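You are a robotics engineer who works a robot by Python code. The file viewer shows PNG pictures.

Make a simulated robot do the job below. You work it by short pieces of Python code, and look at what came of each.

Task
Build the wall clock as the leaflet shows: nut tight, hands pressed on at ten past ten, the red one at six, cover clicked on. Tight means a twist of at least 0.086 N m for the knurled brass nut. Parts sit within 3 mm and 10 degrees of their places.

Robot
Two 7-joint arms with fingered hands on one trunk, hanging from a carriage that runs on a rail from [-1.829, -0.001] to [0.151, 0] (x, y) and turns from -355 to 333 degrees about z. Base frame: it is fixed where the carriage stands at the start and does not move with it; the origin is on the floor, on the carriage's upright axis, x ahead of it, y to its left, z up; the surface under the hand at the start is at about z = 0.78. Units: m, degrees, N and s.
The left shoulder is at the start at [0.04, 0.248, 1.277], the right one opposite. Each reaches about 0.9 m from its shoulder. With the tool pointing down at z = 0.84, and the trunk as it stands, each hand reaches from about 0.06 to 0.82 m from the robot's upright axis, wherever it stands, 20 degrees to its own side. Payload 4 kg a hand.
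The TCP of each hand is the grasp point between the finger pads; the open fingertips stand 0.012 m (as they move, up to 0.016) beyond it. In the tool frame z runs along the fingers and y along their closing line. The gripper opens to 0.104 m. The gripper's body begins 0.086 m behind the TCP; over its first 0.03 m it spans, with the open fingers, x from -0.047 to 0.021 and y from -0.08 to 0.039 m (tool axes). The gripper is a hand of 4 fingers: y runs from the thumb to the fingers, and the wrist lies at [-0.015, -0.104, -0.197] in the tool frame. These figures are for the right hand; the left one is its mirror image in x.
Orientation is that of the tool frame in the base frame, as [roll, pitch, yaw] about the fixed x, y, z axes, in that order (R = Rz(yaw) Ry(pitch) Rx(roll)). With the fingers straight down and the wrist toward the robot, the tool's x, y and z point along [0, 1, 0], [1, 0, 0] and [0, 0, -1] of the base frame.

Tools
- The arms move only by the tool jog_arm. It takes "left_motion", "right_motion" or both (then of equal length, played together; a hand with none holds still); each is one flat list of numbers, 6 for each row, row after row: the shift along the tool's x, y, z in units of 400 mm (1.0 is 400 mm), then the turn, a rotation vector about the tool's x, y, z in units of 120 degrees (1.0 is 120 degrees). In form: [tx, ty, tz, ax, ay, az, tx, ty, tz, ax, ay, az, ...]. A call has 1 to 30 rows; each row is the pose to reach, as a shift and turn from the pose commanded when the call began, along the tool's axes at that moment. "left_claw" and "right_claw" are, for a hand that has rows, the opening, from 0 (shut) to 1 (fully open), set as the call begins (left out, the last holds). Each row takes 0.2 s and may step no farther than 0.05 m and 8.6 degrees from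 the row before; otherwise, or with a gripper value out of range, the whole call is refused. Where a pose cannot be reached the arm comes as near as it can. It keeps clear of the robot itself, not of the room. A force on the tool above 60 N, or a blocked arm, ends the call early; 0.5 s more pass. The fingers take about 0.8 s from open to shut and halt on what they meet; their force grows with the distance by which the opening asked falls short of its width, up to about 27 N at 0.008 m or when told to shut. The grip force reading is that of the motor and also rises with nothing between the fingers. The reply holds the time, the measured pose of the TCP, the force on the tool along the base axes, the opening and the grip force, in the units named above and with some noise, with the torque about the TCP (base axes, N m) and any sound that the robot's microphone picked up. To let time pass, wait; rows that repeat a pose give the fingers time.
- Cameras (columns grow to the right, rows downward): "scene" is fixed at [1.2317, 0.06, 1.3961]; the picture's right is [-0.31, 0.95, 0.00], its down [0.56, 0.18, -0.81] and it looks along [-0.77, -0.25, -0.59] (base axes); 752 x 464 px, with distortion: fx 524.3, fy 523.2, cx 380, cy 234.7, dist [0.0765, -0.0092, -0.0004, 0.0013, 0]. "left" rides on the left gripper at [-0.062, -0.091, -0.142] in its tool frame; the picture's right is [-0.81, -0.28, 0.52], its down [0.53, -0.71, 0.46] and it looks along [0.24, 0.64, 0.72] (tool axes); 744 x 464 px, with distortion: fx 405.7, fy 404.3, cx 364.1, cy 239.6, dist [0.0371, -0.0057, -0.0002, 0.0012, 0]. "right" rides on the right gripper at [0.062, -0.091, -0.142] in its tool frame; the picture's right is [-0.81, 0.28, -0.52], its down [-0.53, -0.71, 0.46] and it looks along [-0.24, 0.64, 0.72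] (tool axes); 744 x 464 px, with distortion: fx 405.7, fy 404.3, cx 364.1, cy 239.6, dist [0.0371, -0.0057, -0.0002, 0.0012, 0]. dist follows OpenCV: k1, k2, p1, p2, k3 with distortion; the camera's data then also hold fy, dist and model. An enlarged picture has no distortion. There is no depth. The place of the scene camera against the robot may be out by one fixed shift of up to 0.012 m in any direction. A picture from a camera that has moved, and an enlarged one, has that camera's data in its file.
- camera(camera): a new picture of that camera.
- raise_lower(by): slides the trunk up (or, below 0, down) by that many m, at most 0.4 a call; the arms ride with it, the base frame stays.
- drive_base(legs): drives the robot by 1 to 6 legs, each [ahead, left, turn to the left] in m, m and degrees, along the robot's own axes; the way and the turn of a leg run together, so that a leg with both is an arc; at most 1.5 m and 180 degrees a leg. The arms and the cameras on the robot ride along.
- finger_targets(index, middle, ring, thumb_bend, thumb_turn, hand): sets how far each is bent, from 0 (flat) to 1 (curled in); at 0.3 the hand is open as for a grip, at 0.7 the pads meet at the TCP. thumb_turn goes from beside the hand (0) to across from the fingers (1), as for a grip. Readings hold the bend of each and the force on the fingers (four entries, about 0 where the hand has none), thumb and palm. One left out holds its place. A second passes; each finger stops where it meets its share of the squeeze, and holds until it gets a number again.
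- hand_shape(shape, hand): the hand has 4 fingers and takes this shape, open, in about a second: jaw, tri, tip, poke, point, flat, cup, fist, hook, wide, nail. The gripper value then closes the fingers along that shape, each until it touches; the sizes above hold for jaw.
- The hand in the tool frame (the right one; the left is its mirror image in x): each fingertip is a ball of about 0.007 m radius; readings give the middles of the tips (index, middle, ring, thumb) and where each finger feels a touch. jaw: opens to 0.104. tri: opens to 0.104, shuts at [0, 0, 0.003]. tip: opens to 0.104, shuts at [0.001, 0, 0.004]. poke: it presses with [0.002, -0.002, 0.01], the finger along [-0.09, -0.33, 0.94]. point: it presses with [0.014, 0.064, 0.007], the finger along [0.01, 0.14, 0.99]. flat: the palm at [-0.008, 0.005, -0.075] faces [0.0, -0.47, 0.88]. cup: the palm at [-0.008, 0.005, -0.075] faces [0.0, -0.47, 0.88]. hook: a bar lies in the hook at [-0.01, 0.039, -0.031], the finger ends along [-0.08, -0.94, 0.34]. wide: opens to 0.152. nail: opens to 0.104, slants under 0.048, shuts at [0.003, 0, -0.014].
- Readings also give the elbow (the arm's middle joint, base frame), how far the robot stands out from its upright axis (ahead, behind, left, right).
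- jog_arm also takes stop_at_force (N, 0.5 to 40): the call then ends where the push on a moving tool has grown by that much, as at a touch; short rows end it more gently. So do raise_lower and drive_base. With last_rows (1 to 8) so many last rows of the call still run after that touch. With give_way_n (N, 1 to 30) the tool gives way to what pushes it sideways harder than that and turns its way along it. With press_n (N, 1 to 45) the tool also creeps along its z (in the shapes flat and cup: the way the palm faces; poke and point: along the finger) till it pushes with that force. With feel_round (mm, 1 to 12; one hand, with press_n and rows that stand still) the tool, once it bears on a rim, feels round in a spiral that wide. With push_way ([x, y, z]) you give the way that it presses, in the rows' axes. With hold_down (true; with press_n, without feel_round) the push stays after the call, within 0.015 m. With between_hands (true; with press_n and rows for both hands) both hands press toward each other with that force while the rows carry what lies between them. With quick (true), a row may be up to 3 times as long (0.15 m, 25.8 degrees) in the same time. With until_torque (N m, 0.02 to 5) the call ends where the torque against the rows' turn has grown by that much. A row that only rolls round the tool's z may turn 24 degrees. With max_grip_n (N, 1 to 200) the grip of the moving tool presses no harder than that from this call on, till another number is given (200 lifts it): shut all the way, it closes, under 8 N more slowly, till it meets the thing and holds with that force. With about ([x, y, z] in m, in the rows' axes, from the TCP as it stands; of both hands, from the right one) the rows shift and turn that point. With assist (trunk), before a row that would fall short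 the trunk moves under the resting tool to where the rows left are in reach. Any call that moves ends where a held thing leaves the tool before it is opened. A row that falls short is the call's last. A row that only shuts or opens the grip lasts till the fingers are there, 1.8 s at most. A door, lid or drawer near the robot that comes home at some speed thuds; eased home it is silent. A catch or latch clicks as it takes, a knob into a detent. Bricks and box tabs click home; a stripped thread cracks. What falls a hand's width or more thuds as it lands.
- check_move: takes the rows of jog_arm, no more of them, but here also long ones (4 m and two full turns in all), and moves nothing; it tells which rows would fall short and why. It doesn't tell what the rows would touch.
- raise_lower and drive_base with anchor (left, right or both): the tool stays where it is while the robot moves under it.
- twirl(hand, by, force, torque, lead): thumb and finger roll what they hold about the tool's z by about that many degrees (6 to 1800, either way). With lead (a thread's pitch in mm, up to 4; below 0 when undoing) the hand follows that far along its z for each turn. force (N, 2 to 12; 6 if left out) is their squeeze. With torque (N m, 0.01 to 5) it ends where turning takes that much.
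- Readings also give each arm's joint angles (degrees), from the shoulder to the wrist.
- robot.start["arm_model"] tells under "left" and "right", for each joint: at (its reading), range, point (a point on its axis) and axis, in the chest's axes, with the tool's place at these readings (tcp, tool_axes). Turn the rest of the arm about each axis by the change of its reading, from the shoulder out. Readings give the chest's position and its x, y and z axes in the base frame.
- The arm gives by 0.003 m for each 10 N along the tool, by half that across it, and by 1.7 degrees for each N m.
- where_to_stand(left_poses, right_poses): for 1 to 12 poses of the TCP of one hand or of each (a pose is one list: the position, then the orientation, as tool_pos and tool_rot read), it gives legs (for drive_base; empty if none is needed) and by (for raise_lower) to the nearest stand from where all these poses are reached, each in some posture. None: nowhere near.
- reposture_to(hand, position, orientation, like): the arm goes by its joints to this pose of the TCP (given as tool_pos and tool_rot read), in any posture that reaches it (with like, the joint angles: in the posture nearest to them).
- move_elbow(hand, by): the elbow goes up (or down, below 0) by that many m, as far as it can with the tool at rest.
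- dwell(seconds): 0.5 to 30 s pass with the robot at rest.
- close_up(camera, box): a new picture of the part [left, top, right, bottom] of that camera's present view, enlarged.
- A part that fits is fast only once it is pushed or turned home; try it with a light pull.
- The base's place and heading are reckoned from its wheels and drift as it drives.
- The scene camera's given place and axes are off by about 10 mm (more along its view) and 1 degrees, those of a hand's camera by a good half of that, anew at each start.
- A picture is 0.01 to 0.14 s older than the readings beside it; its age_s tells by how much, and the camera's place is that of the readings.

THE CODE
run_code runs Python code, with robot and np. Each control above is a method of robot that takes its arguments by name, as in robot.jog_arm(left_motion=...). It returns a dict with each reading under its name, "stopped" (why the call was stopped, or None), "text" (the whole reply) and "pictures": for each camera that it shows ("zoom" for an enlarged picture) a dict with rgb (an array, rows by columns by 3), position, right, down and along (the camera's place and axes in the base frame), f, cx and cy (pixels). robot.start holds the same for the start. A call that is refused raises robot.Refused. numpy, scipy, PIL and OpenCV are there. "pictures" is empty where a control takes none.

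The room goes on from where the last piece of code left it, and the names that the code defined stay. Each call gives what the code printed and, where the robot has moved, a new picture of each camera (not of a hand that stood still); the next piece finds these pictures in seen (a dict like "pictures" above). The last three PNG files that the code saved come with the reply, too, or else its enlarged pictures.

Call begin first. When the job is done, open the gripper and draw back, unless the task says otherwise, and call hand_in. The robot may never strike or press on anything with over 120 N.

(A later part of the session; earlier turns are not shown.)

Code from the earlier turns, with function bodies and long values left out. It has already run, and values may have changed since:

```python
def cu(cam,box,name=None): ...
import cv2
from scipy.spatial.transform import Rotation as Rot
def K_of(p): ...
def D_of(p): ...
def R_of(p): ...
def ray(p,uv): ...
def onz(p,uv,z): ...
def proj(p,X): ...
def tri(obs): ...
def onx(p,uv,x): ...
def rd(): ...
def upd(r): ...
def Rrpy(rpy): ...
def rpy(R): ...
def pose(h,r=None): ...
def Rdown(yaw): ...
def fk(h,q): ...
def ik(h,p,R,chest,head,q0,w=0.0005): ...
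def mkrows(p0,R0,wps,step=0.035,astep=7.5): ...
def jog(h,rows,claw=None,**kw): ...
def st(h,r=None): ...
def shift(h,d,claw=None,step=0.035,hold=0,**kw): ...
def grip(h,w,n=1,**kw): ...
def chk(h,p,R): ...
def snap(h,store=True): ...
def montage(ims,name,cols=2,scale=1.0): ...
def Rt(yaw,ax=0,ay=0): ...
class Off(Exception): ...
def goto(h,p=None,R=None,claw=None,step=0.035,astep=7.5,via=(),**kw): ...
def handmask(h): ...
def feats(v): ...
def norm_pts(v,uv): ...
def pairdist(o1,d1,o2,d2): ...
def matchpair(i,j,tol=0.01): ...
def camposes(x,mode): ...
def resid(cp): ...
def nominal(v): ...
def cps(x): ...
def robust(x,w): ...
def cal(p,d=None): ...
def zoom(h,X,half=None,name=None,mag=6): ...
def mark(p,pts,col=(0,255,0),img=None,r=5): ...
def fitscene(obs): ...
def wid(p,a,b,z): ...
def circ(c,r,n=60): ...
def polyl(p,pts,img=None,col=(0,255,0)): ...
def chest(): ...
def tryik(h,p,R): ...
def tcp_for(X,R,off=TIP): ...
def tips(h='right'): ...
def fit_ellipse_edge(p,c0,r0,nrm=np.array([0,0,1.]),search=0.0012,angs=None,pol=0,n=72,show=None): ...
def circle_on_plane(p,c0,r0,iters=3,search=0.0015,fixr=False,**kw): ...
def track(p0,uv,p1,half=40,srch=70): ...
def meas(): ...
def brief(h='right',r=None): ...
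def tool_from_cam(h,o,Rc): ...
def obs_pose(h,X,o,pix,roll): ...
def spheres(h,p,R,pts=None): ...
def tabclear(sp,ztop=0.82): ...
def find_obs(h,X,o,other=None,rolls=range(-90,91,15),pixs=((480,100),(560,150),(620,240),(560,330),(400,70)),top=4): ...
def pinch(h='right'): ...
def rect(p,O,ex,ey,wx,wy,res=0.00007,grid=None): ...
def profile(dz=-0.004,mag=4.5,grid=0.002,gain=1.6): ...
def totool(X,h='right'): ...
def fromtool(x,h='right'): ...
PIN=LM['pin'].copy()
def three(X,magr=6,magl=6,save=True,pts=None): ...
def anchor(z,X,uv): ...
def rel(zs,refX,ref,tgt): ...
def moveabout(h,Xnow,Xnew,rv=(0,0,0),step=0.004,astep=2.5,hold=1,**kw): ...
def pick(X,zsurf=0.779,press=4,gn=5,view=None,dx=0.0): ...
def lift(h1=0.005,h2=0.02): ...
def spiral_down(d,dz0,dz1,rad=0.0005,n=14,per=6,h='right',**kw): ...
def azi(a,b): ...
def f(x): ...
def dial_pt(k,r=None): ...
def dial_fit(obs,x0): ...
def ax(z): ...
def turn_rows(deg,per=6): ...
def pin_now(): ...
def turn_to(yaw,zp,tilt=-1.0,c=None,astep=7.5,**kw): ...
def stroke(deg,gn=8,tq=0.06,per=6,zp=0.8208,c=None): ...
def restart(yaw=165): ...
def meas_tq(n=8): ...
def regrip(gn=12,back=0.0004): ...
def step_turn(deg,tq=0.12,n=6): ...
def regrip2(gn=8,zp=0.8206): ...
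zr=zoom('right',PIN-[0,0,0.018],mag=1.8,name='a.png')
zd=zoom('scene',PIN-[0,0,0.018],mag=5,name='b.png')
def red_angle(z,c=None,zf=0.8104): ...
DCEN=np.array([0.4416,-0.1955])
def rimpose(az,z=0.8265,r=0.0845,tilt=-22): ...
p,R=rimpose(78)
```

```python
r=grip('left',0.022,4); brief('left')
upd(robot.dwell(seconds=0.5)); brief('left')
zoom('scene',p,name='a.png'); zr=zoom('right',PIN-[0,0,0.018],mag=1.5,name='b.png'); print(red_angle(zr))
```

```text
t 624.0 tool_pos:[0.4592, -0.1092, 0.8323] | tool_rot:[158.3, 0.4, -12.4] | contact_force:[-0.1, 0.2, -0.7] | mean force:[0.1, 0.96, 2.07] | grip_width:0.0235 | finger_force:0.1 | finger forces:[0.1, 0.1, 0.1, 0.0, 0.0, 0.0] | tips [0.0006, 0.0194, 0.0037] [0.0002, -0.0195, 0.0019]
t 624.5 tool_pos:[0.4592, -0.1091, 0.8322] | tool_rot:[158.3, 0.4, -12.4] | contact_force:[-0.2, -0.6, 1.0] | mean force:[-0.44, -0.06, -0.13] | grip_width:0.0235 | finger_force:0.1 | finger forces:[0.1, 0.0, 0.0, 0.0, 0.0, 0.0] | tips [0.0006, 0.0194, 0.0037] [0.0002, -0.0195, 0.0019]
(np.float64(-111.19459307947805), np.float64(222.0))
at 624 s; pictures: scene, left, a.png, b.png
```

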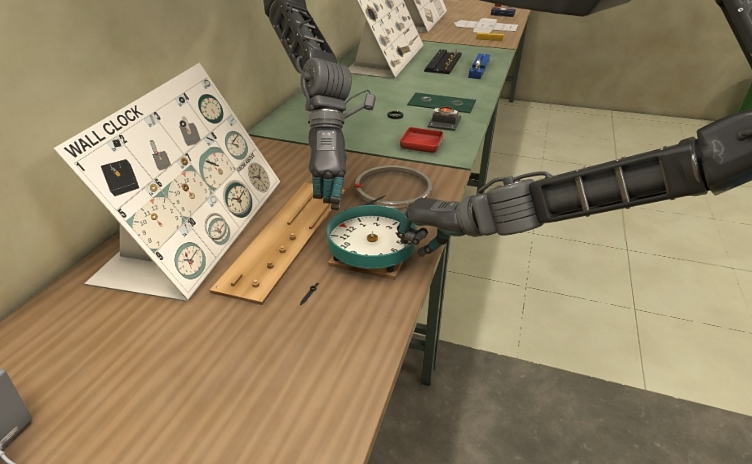

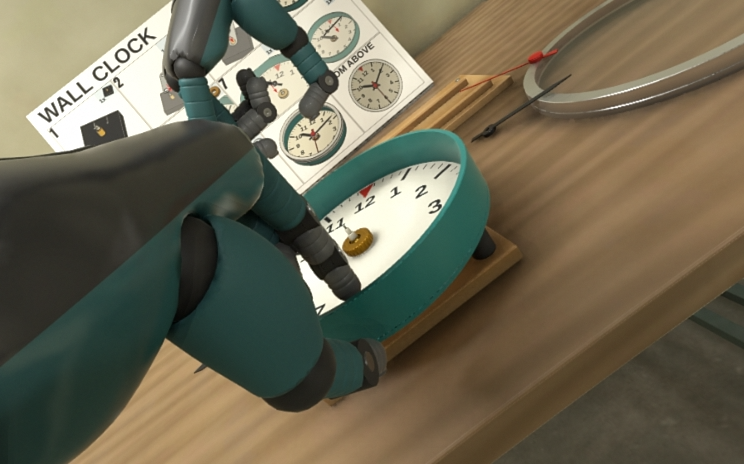

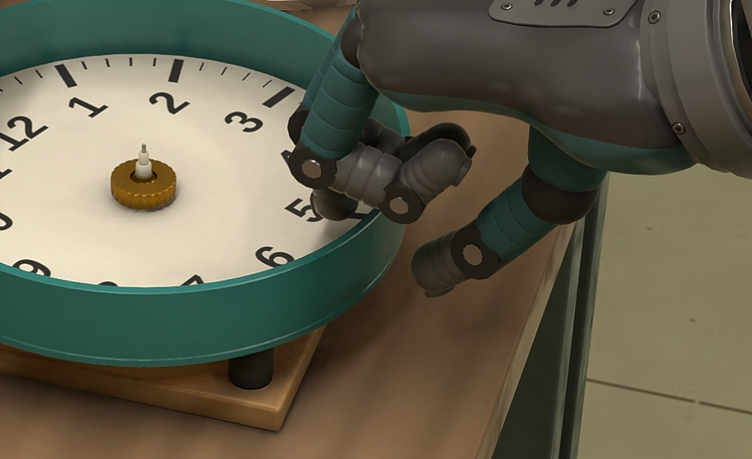

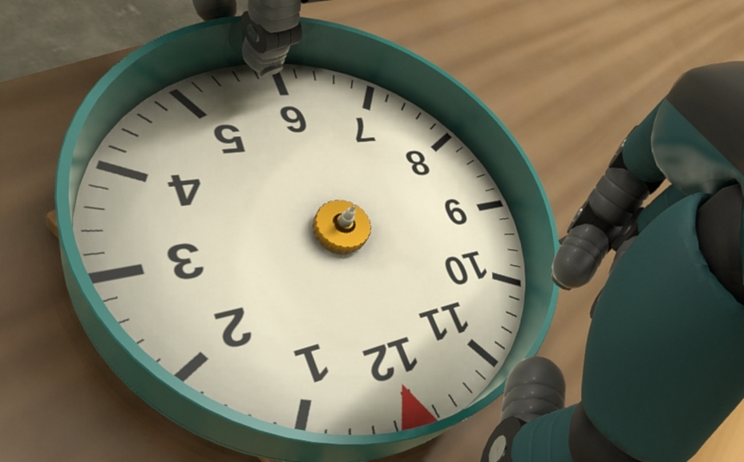

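```python
p,R=rimpose(78,z=0.8245,r=0.0835,tilt=-15)
goto('left',p+[0,0,0.003],R,step=0.004); r=goto('left',p,R,step=0.002,stop_at_force=2.5); brief('left')
r=grip('left',0,5,max_grip_n=5); brief('left')
for i in range(2):
    upd(robot.dwell(seconds=0.5)); brief('left')
zoom('scene',p,name='a.png'); zoom('right',p,mag=4,name='b.png')
```

```text
Traceback (most recent call last):
  File "code108", line 2, in <module>
    goto('left',p+[0,0,0.003],R,step=0.004); r=goto('left',p,R,step=0.002,stop_at_force=2.5); brief('left')
    ~~~~^^^^^^^^^^^^^^^^^^^^^^^^^^^^^^^^^^^
  File "code12", line 17, in goto
    if e>0.006 or ea>2.5: raise Off(str((p1-p,ea))+r['text'])
                          ^^^^^^^^^^^^^^^^^^^^^^^^^^^^^^^^^^^
Off: (array([-0.0002, -0.0047, -0.0041]), np.float64(1.116153669986134))t: 625.3
left_tool_pos: [0.4588, -0.1185, 0.8234]
left_tool_rot: [164.4, -0.5, -11.2]
left_contact_force: [0.5, 0.8, -0.7]
left_ft_torque: [-0.02, 0.03, -0.01]
left_grip_width: 0.0236
left_finger_force: 0.1
left_shape: tip
left_bend: [0.6, 0.93, 0.95, 0.6, 1.0]
left_finger forces: [0.1, 0.1, 0.0, 0.0, 0.0, 0.0]
left_fingertips: [[0.0006, 0.0194, 0.0037], [0.0093, -0.0034, -0.0474], [0.0249, -0.0069, -0.0563], [-0.0004, -0.0189, 0.0029]]
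left_joint angles: [67.6, 43.2, -129.4, 109.1, -52.1, -14.1, 109.3]
left_elbow: [0.6021, 0.262, 1.2322]
right_tool_pos: [0.4316, -0.2714, 0.8701]
right_tool_rot: [-179.9, 0.2, 109.7]
right_contact_force: [0.4, 1.0, 0.0]
right_ft_torque: [-0.01, 0.01, -0.03]
right_grip_width: 0.0287
right_finger_force: 0.1
right_shape: nail
right_bend: [0.71, 0.93, 0.95, 0.5, 1.0]
right_finger forces: [0.0, 0.0, 0.1, 0.0, 0.1, 0.0]
right_fingertips: [[0.0016, 0.0221, -0.014], [-0.0081, -0.0037, -0.0471], [-0.0254, -0.0073, -0.0552], [0.0019, -0.022, -0.0153]]
right_joint angles: [45.9, 52.8, -90.4, 117.8, 27.3, -39.9, 34.8]
right_elbow: [0.079, -0.5207, 1.1932]
left joints allow a turn about the tool's z of: [260.0, -180.0]
trunk travel left (down, up): [-0.468, 0.295]
robot x, y, heading: [0.1522, 0.0015, -29.5]
stands out: [0.437, 0.094, 0.534, 0.554]
chest position: [0.1471, -0.0004, 1.3463]
chest axes: [[0.8692, -0.4945, 0.0], [0.4945, 0.8692, 0.0], [0.0, 0.0, 1.0]]
at 625 s; pictures: scene, left
```

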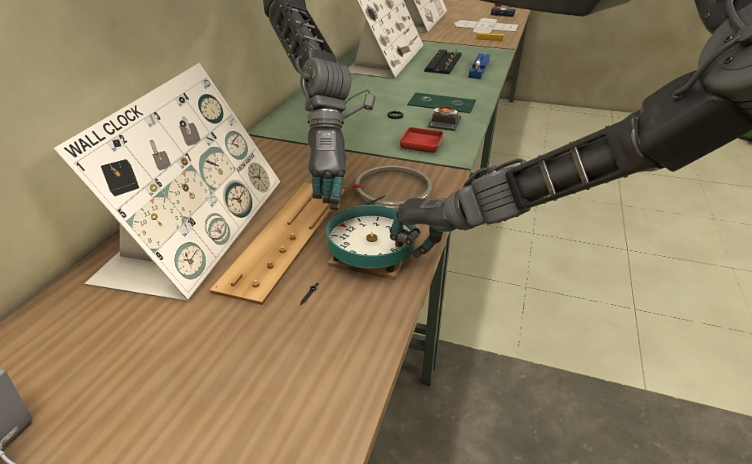

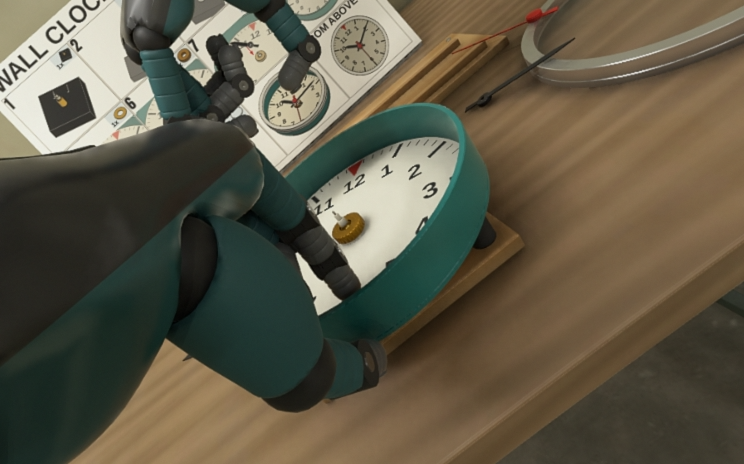

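```python
r=shift('left',p-pose('left')[0],step=0.002,hold=2); brief('left')
if np.linalg.norm(p-pose('left')[0])>0.0015: r=shift('left',p-pose('left')[0],step=0.002,hold=2); brief('left')
r=grip('left',0,5,max_grip_n=5); brief('left')
for i in range(2):
    upd(robot.dwell(seconds=0.5)); brief('left')
zoom('scene',p,name='a.png'); zoom('right',p,mag=4,name='b.png')
```

```text
t 626.4 tool_pos:[0.4588, -0.1132, 0.8258] | tool_rot:[164.4, -0.5, -11.3] | contact_force:[0.4, 0.1, -0.7] | mean force:[-0.48, 0.17, 0.03] | grip_width:0.0236 | finger_force:0.2 | finger forces:[0.0, 0.0, 0.0, 0.1, 0.0, 0.1] | tips [0.0006, 0.0194, 0.0037] [-0.0004, -0.0189, 0.0029]
t 628.7 tool_pos:[0.4594, -0.1132, 0.8267] | tool_rot:[164.4, -0.5, -11.2] | contact_force:[0.9, -0.3, 2.9] | mean force:[0.06, 0.88, 2.73] | grip_width:0.0 | finger_force:4.7 | finger forces:[0.6, 0.0, 0.0, 0.1, 0.7, 0.0] | touch:[[-0.003, -0.0012, 0.0027], None, None, [0.002, -0.0034, 0.0042]] | tips [-0.0022, 0.0008, 0.0029] [0.0038, -0.0085, 0.0026]
t 629.5 tool_pos:[0.4579, -0.1134, 0.8269] | tool_rot:[164.4, -0.5, -11.3] | contact_force:[0.3, 0.8, 3.5] | mean force:[-0.37, 1.38, 4.13] | grip_width:0.0 | finger_force:5.5 | finger forces:[1.6, 0.0, 0.1, 0.0, 1.9, 0.1] | touch:[[-0.0022, 0.0, 0.0044], None, None, [0.001, -0.0018, 0.0042]] | tips [-0.0021, 0.0028, 0.0039] [0.0016, -0.0062, 0.0034]
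t 630.2 tool_pos:[0.4593, -0.1127, 0.8252] | tool_rot:[164.5, -0.4, -11.5] | contact_force:[0.1, -0.4, 1.0] | mean force:[0.24, 1.26, 3.52] | grip_width:0.0 | finger_force:4.5 | finger forces:[0.1, 0.0, 0.0, 0.0, 0.0, 0.0] | tips [-0.0021, 0.0036, 0.004] [-0.0009, -0.0052, 0.0041]
at 631 s; pictures: scene, left, a.png, b.png
```

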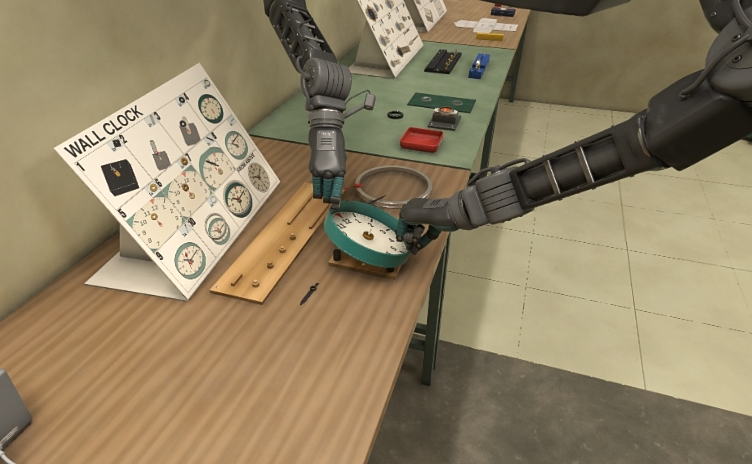

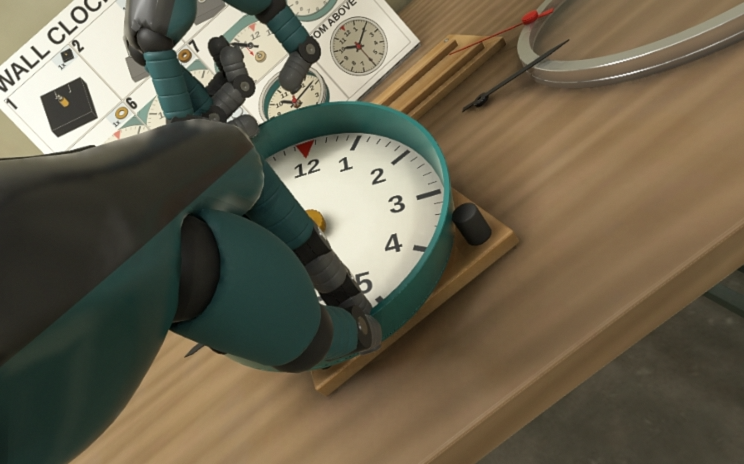

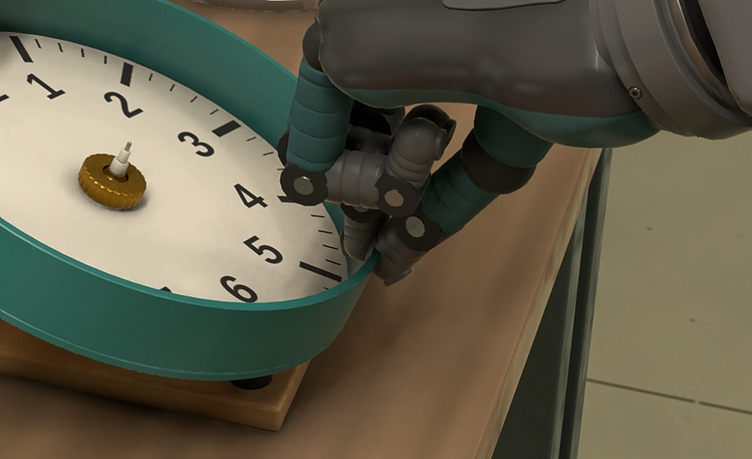

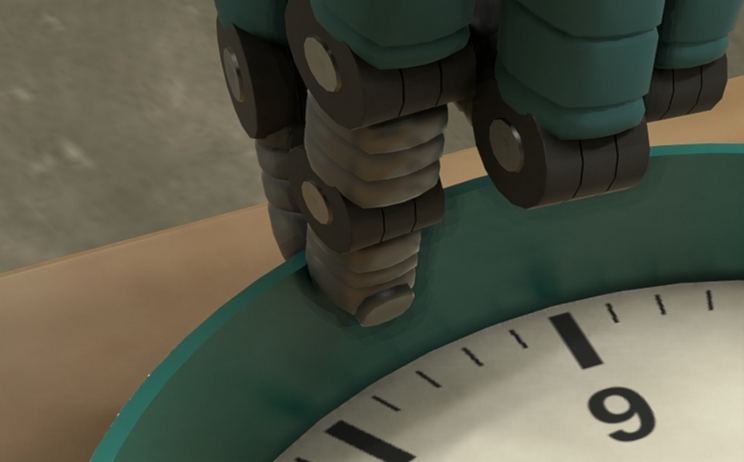

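```python
ims=[zoom('scene',PIN-[0,0,0.018],mag=4.5)['rgb']]
for i in range(3):
    p,R=pose('left'); rowsL=mkrows(p,R,[(p+[0,0,0.004],R)],step=0.001)
    if i==0:
        pr,Rr=pose('right'); rowsR=mkrows(pr,Rr,[(pr+[0,-0.005,0.02],Rr)],step=0.0052)[:4]
        rowsL=rowsL[:len(rowsR)]
        r=upd(robot.jog_arm(left_motion=[float(v) for v in np.ravel(rowsL)],right_motion=[float(v) for v in np.ravel(rowsR)]))
    else: r=jog('left',rowsL)
    brief('left'); ims.append(zoom('scene',PIN-[0,0,0.018],mag=4.5)['rgb'])
montage(ims,'a.png')
```

```text
t 633.7 tool_pos:[0.4608, -0.1131, 0.8298] | tool_rot:[164.7, -0.5, -11.5] | contact_force:[-0.2, 0.1, -0.9] | grip_width:0.0 | finger_force:5.1 | finger forces:[0.0, 0.1, 0.0, 0.0, 0.0, 0.1] | tips [-0.0033, 0.0004, 0.0028] [0.0045, -0.0033, 0.002]
t 634.9 tool_pos:[0.4591, -0.1152, 0.8326] | tool_rot:[164.6, -0.5, -11.5] | contact_force:[-0.5, 1.2, -0.2] | grip_width:0.0 | finger_force:4.9 | finger forces:[0.0, 0.0, 0.1, 0.1, 0.0, 0.1] | tips [-0.0033, 0.0004, 0.0028] [0.0045, -0.0033, 0.002]
t 636.2 tool_pos:[0.4583, -0.1136, 0.8354] | tool_rot:[164.6, -0.5, -11.5] | contact_force:[-0.2, 0.1, -0.7] | grip_width:0.0 | finger_force:5.5 | finger forces:[0.0, 0.1, 0.1, 0.0, 0.0, 0.1] | tips [-0.0033, 0.0004, 0.0028] [0.0045, -0.0033, 0.002]
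at 636 s; pictures: scene, right, left, a.png
```

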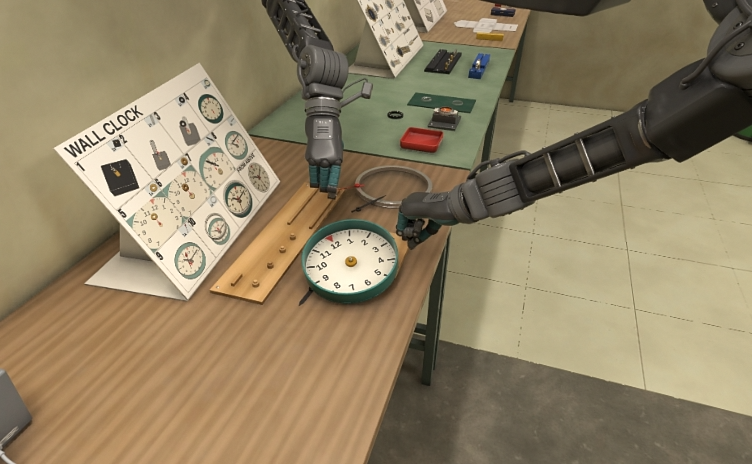

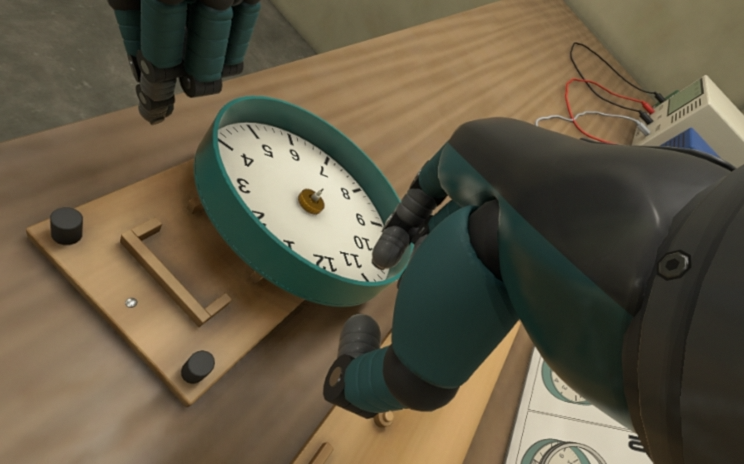

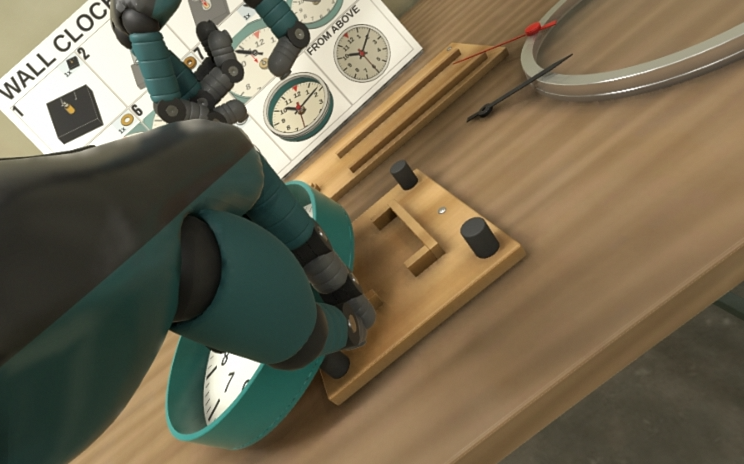

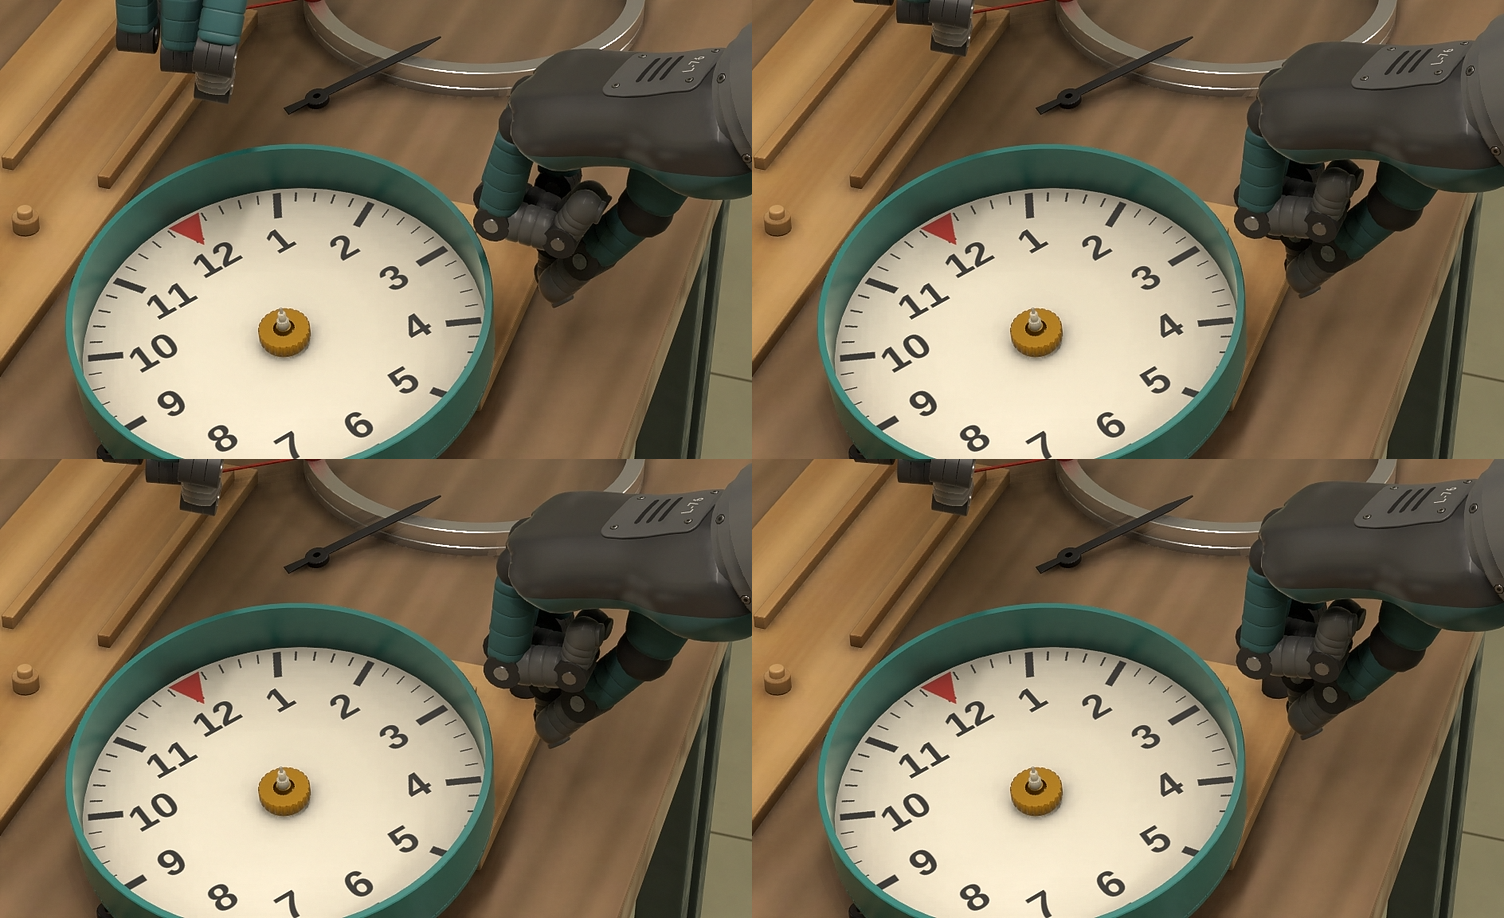

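```python
from PIL import Image
for h,n in (('scene','a'),('right','b'),('left','c')):
    p=robot.camera(camera=h)['pictures'][h]
    Image.fromarray(p['rgb']).resize((p['rgb'].shape[1]*2,p['rgb'].shape[0]*2),Image.LANCZOS).save(n+'.png')
```

```text
at 636 s; pictures: a.png, b.png, c.png
```

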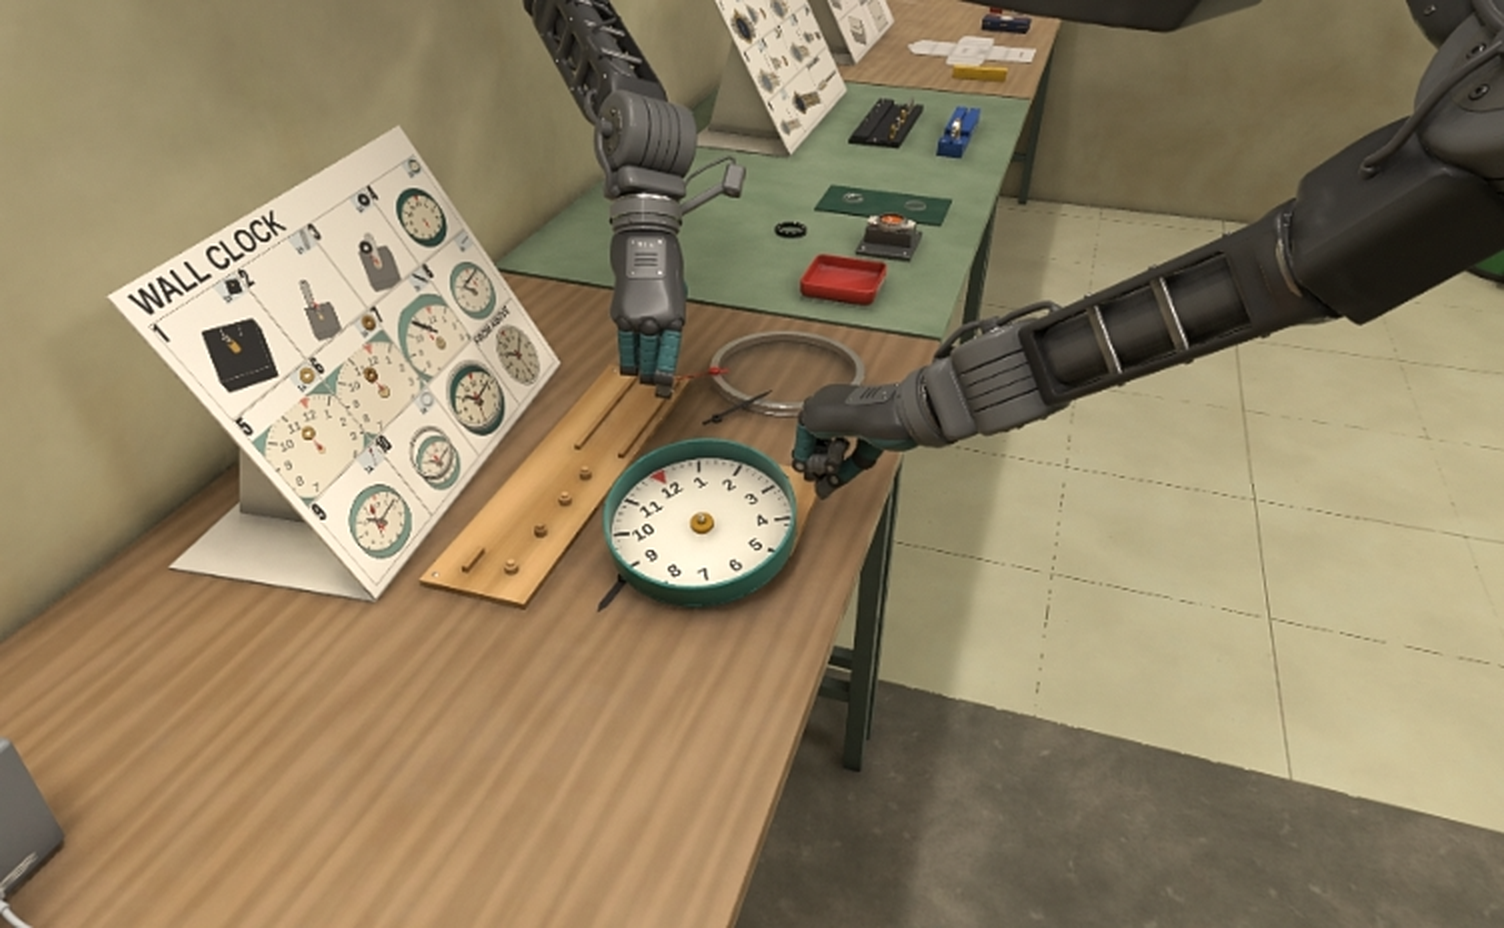

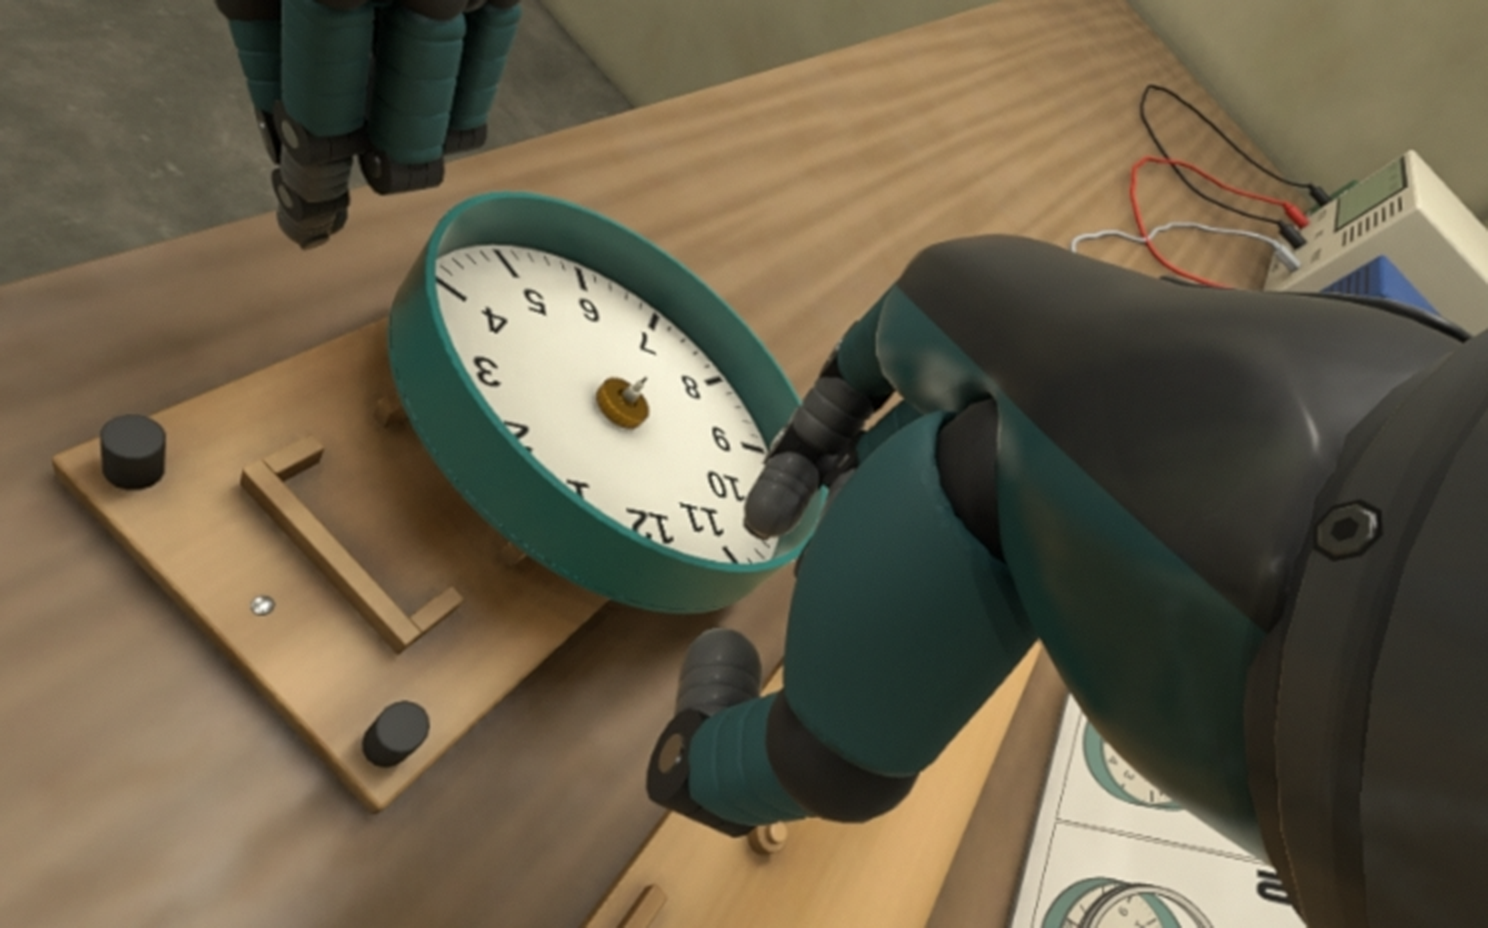

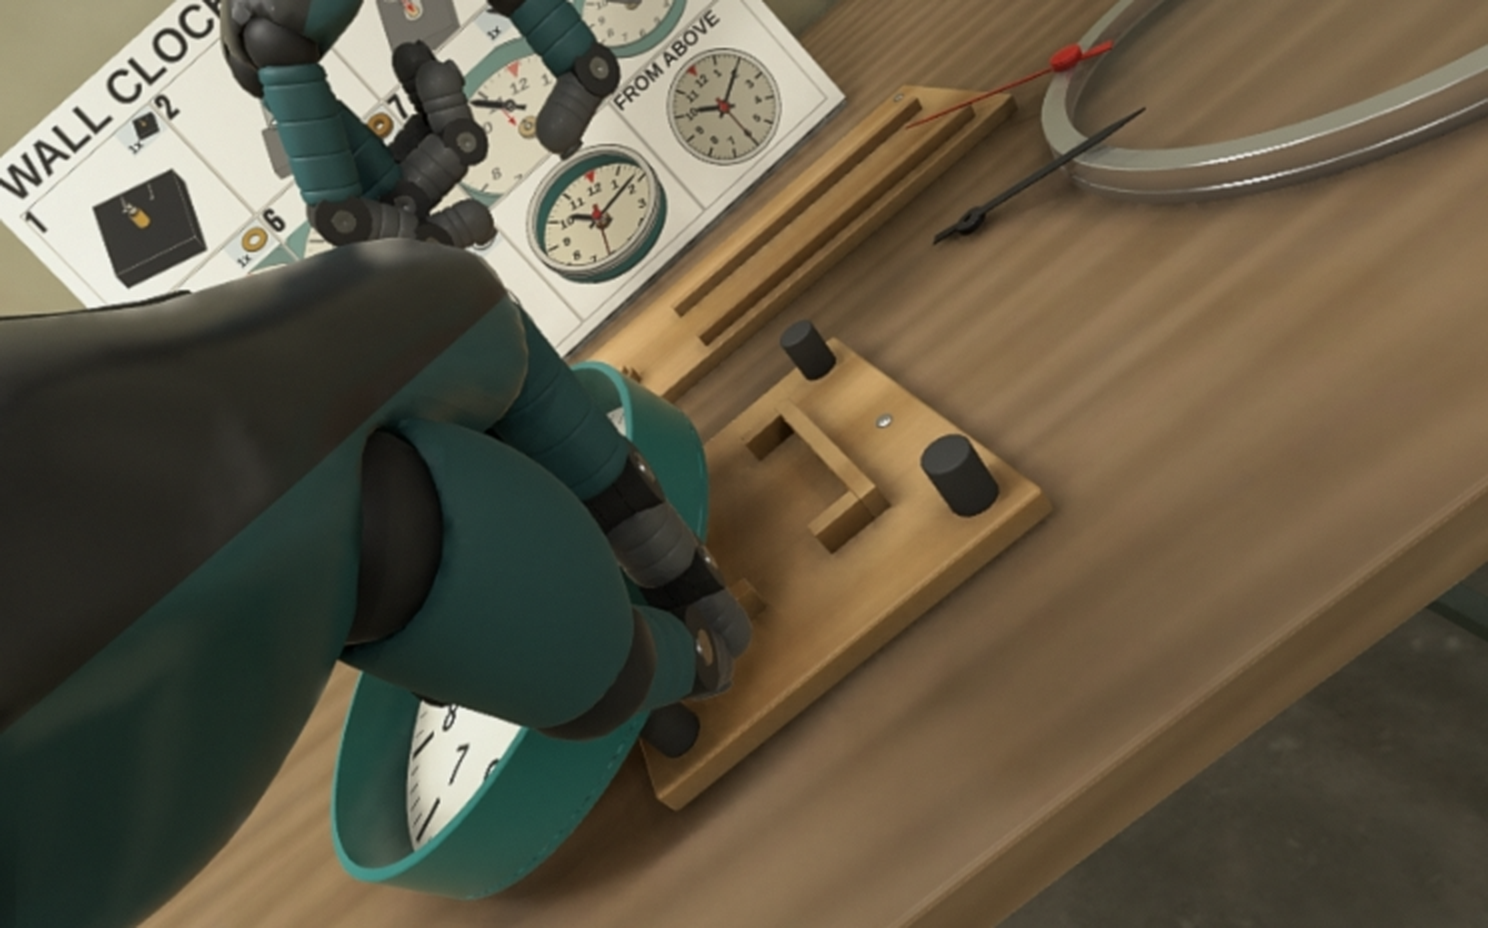

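```python
X0=np.array([0.53,-0.22,0.815])
zr=zoom('right',X0,mag=2.0,name='a.png'); zs=zoom('scene',X0,mag=4.5,name='b.png')
zh=zoom('scene',(0.585,-0.25,0.785),mag=6,name='c.png')
print(rd()['text'])
```

```text
t: 636.2
left_tool_pos: [0.4583, -0.1136, 0.8354]
left_tool_rot: [164.6, -0.5, -11.5]
left_contact_force: [-0.2, 0.1, -0.7]
left_ft_torque: [-0.02, -0.02, -0.02]
left_grip_width: 0.0
left_finger_force: 5.5
left_shape: tip
left_bend: [0.71, 0.99, 1.0, 0.7, 1.0]
left_finger forces: [0.0, 0.1, 0.1, 0.0, 0.0, 0.1]
left_fingertips: [[-0.0033, 0.0004, 0.0028], [0.0091, -0.0019, -0.0568], [0.0254, -0.0041, -0.0637], [0.0045, -0.0033, 0.002]]
left_joint angles: [70.9, 44.0, -131.6, 111.7, -49.1, -14.5, 107.3]
left_elbow: [0.6071, 0.2644, 1.2455]
right_tool_pos: [0.4305, -0.2778, 0.8911]
right_tool_rot: [-179.9, 0.2, 109.7]
right_contact_force: [0.4, 0.5, -0.7]
right_ft_torque: [-0.02, 0.0, 0.01]
right_grip_width: 0.0287
right_finger_force: 0.1
right_shape: nail
right_bend: [0.71, 0.93, 0.95, 0.5, 1.0]
right_finger forces: [0.0, 0.0, 0.0, 0.1, 0.0, 0.1]
right_fingertips: [[0.0022, 0.0207, -0.0138], [-0.0081, -0.0037, -0.0471], [-0.0254, -0.0073, -0.0552], [0.0019, -0.022, -0.0153]]
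right_joint angles: [47.8, 55.0, -89.8, 120.6, 30.2, -41.1, 33.5]
right_elbow: [0.0747, -0.5295, 1.2022]
left joints allow a turn about the tool's z of: [260.0, -170.0]
trunk travel left (down, up): [-0.468, 0.295]
robot x, y, heading: [0.1522, 0.0015, -29.5]
stands out: [0.439, 0.094, 0.538, 0.562]
chest position: [0.1471, -0.0005, 1.3463]
chest axes: [[0.8691, -0.4946, 0.0001], [0.4946, 0.8691, 0.0], [-0.0001, 0.0001, 1.0]]
at 636 s; pictures: a.png, b.png, c.png
```

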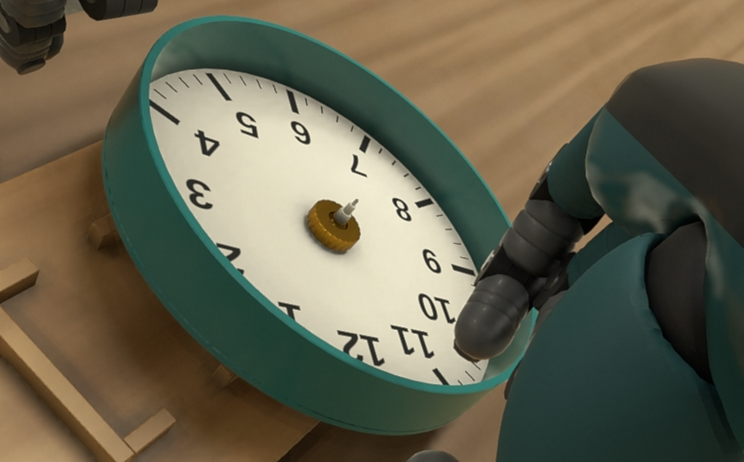

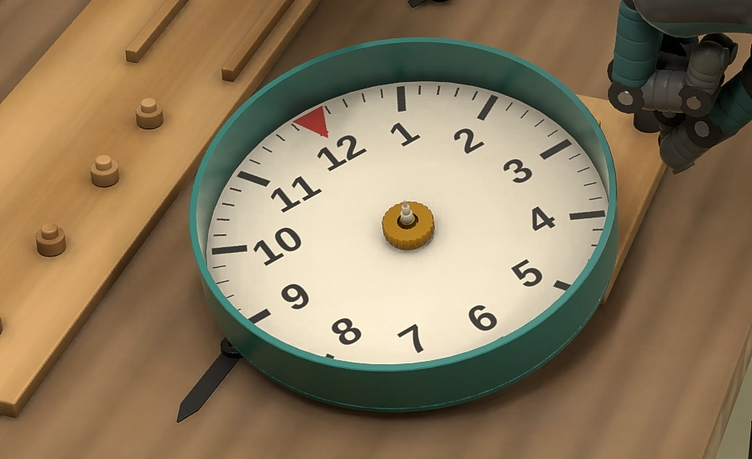

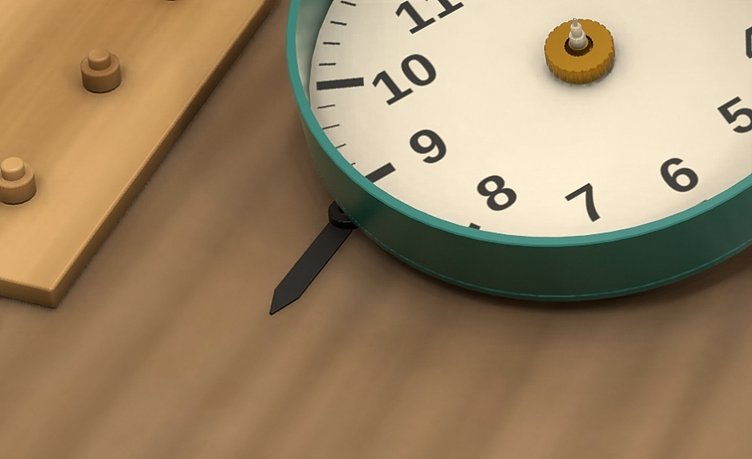

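```python
x=dial_fit([(zr,{4:(179,122),5:(228,100),6:(296,113),7:(363,151),8:(415,205),9:(452,267),11:(435,371)}),(zs,{1:(401,111),2:(481,119),3:(542,157),4:(570,217),5:(555,283),9:(269,312),10:(247,248),11:(267,183)})],np.r_[0.52,-0.2,0.81,0,0.3,np.radians(-135)])
Rd=Rot.from_rotvec([x[3],x[4],0]).as_matrix()@Rot.from_euler('z',x[5]).as_matrix()
print(Rd)
for a in range(0,360,30):
    # rim points in world azimuth
    Rn=Rot.from_rotvec([x[3],x[4],0]).as_matrix()
    v=np.array([np.cos(np.radians(a)),np.sin(np.radians(a)),0])*0.0855
    print(a,'bottom',x[:3]+Rn@(v+[0,0,-0.003]),'top',x[:3]+Rn@(v+[0,0,0.023]))
print('movement bottom centre',x[:3]+Rd@[0,0,-0.0224])
```

```text
dial c [ 0.5197 -0.2095  0.8078] tilt xy [-0.2666 14.1397] 12 at -128.66674775508318 rms 1.0173754704259208
[[-0.6054  0.7575  0.2443]
 [-0.7804 -0.6252  0.0046]
 [ 0.1562 -0.1879  0.9697]]
0 bottom [ 0.6019 -0.2095  0.784 ] top [ 0.6082 -0.2094  0.8092]
30 bottom [ 0.5907 -0.1668  0.7866] top [ 0.5971 -0.1667  0.8118]
60 bottom [ 0.5604 -0.1355  0.7941] top [ 0.5667 -0.1353  0.8193]
90 bottom [ 0.5189 -0.124   0.8045] top [ 0.5253 -0.1239  0.8297]
120 bottom [ 0.4775 -0.1354  0.815 ] top [ 0.4838 -0.1353  0.8402]
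150 bottom [ 0.4471 -0.1667  0.8228] top [ 0.4535 -0.1666  0.848 ]
180 bottom [ 0.436  -0.2094  0.8258] top [ 0.4424 -0.2093  0.851 ]
210 bottom [ 0.4472 -0.2522  0.8232] top [ 0.4535 -0.2521  0.8484]
240 bottom [ 0.4775 -0.2835  0.8157] top [ 0.4839 -0.2834  0.8409]
270 bottom [ 0.519  -0.295   0.8053] top [ 0.5254 -0.2949  0.8305]
300 bottom [ 0.5605 -0.2835  0.7948] top [ 0.5668 -0.2834  0.82  ]
330 bottom [ 0.5908 -0.2523  0.787 ] top [ 0.5971 -0.2522  0.8122]
movement bottom centre [ 0.5142 -0.2096  0.7861]
at 636 s; pictures: none, as the robot has not moved
```

```python
DX=x.copy()
r=shift('left',(-0.01,0.03,0.06),step=0.015); brief('left')
r=grip('left',0.03,2); brief('left')
oth=spheres('right',*pose('right'))
for o in [(0.40,-0.02,0.815),(0.33,-0.03,0.82),(0.48,0.0,0.81),(0.30,-0.08,0.83)]:
    print(o); res=find_obs('left',(0.49,-0.21,0.80),o,other=oth,rolls=range(-180,180,15),pixs=((480,100),(560,150),(620,240),(560,330),(400,70),(620,90),(500,60)),top=3)
```

```text
t 637.6 tool_pos:[0.4477, -0.0827, 0.8984] | tool_rot:[164.6, -0.5, -11.5] | contact_force:[-0.7, -0.2, -0.2] | grip_width:0.0 | finger_force:5.4 | finger forces:[0.0, 0.0, 0.0, 0.1, 0.1, 0.0] | tips [-0.0033, 0.0004, 0.0028] [0.0045, -0.0033, 0.002]
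t 638.9 tool_pos:[0.4478, -0.0824, 0.8984] | tool_rot:[164.6, -0.5, -11.5] | contact_force:[0.9, -0.1, -0.2] | mean force:[-0.13, 0.13, 0.14] | grip_width:0.028 | finger_force:0.0 | finger forces:[0.1, 0.1, 0.0, 0.0, 0.0, 0.0] | tips [0.0005, 0.021, 0.004] [0.0, -0.0229, 0.003]
(0.4, -0.02, 0.815)
59 ((480, 100), 75, np.float64(0.025), np.float64(0.104)) [ 0.5502 -0.1136  0.8297] [135. -42.  34.] [  40.   38. -116.   98.  -68.  -73.   86.]
61 ((560, 150), 60, np.float64(0.025), np.float64(0.117)) [ 0.55   -0.1121  0.8388] [124. -27.  39.] [  39.   38. -118.   93.  -77.  -78.  107.]
62 ((560, 330), 45, np.float64(0.025), np.float64(0.097)) [ 0.5196 -0.1426  0.862 ] [111. -14.  26.] [  40.   35. -119.   85.  -98.  -79.  133.]
(0.33, -0.03, 0.82)
68 ((560, 330), 60, np.float64(0.021), np.float64(0.094)) [ 0.4675 -0.1266  0.8775] [112. -29.  41.] [  34.   33. -120.   95.  -89.  -88.   99.]
69 ((480, 100), 75, np.float64(0.022), np.float64(0.12)) [ 0.5005 -0.0778  0.833 ] [136. -42.  50.] [  20.   35. -101.  100.  -70.  -85.   74.]
69 ((500, 60), 60, np.float64(0.018), np.float64(0.152)) [ 0.5047 -0.0586  0.8066] [139. -27.  55.] [ 16.  37. -97.  99. -67. -84.  90.]
(0.48, 0.0, 0.81)
56 ((620, 90), 60, np.float64(0.027), np.float64(0.138)) [ 0.6031 -0.1242  0.8408] [121. -26.  27.] [  45.   40. -119.   84.  -92.  -68.  128.]
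56 ((560, 330), 45, np.float64(0.025), np.float64(0.099)) [ 0.5432 -0.158   0.8608] [110. -14.   4.] [  52.   31. -130.   72. -110.  -79.  158.]
60 ((560, 150), 75, np.float64(0.026), np.float64(0.098)) [ 0.5709 -0.1438  0.861 ] [118. -41.  19.] [  48.   40. -120.   87. -101.  -64.  116.]
(0.3, -0.08, 0.83)
73 ((560, 330), 75, np.float64(0.02), np.float64(0.053)) [ 0.4485 -0.1587  0.8873] [116. -44.  51.] [  36.   22. -121.   96.  -73.  -96.   73.]
74 ((560, 330), 60, np.float64(0.02), np.float64(0.072)) [ 0.4588 -0.1419  0.8798] [115. -29.  54.] [  29.   25. -114.   94.  -80.  -95.   89.]
75 ((560, 330), 90, np.float64(0.02), np.float64(0.04)) [ 0.4369 -0.1761  0.8895] [119. -59.  47.] [  40.   18. -125.   97.  -66.  -95.   58.]
at 639 s; pictures: scene, left
```

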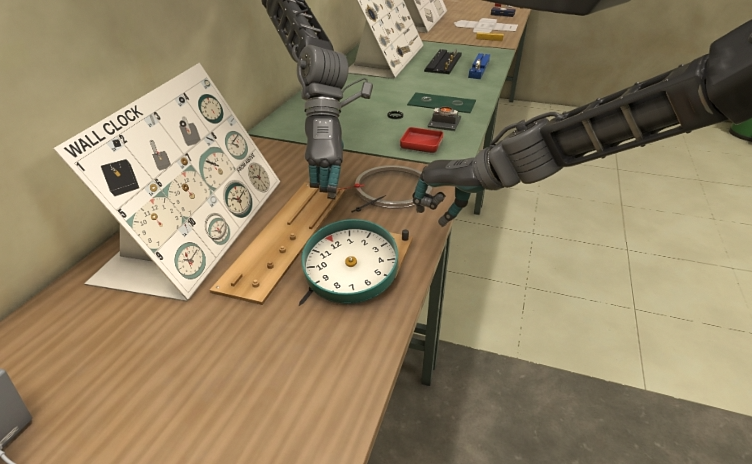

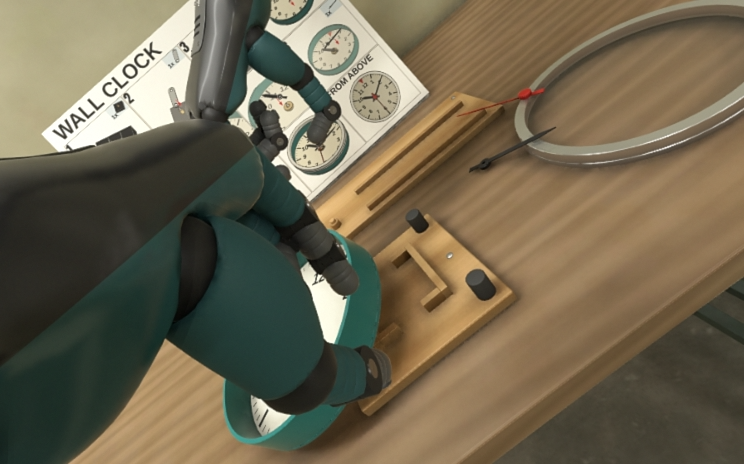

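```python
res=find_obs('left',(0.48,-0.21,0.80),(0.36,0.02,0.818),other=oth,rolls=range(30,91,15),pixs=((480,100),(560,150),(500,60),(560,90)),top=6)
pL,RL=obs_pose('left',(0.48,-0.21,0.80),(0.36,0.02,0.818),(560,110),60); print(pL,rpy(RL)); tryik('left',pL,RL); print(tabclear(spheres('left',pL,RL)))
```

```text
55 ((480, 100), 60, np.float64(0.019), np.float64(0.153)) [ 0.5158 -0.0646  0.8074] [138. -27.  36.] [  25.   45. -105.  100.  -76.  -69.   99.]
58 ((500, 60), 60, np.float64(0.021), np.float64(0.166)) [ 0.5226 -0.0504  0.8065] [138. -27.  41.] [  33.   43. -115.  100.  -68.  -78.  100.]
61 ((480, 100), 75, np.float64(0.04), np.float64(0.137)) [ 0.5137 -0.0677  0.833 ] [135. -42.  37.] [  30.   43. -111.  102.  -75.  -76.   83.]
61 ((560, 150), 45, np.float64(0.026), np.float64(0.168)) [ 0.5175 -0.062   0.8161] [128. -12.  41.] [  28.   43. -111.   95.  -82.  -78.  121.]
62 ((560, 90), 45, np.float64(0.018), np.float64(0.183)) [ 0.5232 -0.0478  0.8005] [134. -13.  45.] [ 14.  45. -93.  96. -83. -69. 116.]
63 ((560, 150), 60, np.float64(0.041), np.float64(0.15)) [ 0.5134 -0.0662  0.8421] [124. -27.  41.] [  32.   42. -116.   98.  -82.  -82.  104.]
[ 0.5198 -0.0557  0.834 ] [127.2805 -26.8851  44.0773]
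left [  38.   40. -124.   99.  -73.  -88.  104.] 0.0 0.0 elbow [0.5281 0.2844 1.1259] wrist [0.3645 0.1003 0.8732]
0.0418793634833766
at 639 s; pictures: none, as the robot has not moved
```

```python
pL,RL=obs_pose('left',(0.48,-0.21,0.80),(0.36,0.02,0.818),(540,130),60); print(pL,rpy(RL)); tryik('left',pL,RL)
goto('left',pL,RL,via=[(pL+[0,0.01,0.06],RL)],step=0.025,astep=6)
st('left')
zl=zoom('left',(0.49,-0.21,0.80),mag=2.5,name='a.png')
```

```text
[ 0.5157 -0.0642  0.8322] [128.0584 -27.0485  40.6969]
left [  35.   41. -120.   99.  -77.  -83.  104.] 0.0 0.0 elbow [0.522  0.2954 1.1244] wrist [0.3691 0.0994 0.874 ]
left t 642.1 pos [0.5187, -0.0657, 0.8321] rot [127.8, -27.2, 40.7] F [-0.6, 0.2, -1.2] w 0.028 gf 0.1 ff [0.0, 0.1, 0.0, 0.0, 0.0, 0.0] q [30.9, 42.6, -113.4, 98.3, -79.9, -79.2, 103.1]
at 642 s; pictures: scene, left, a.png
```

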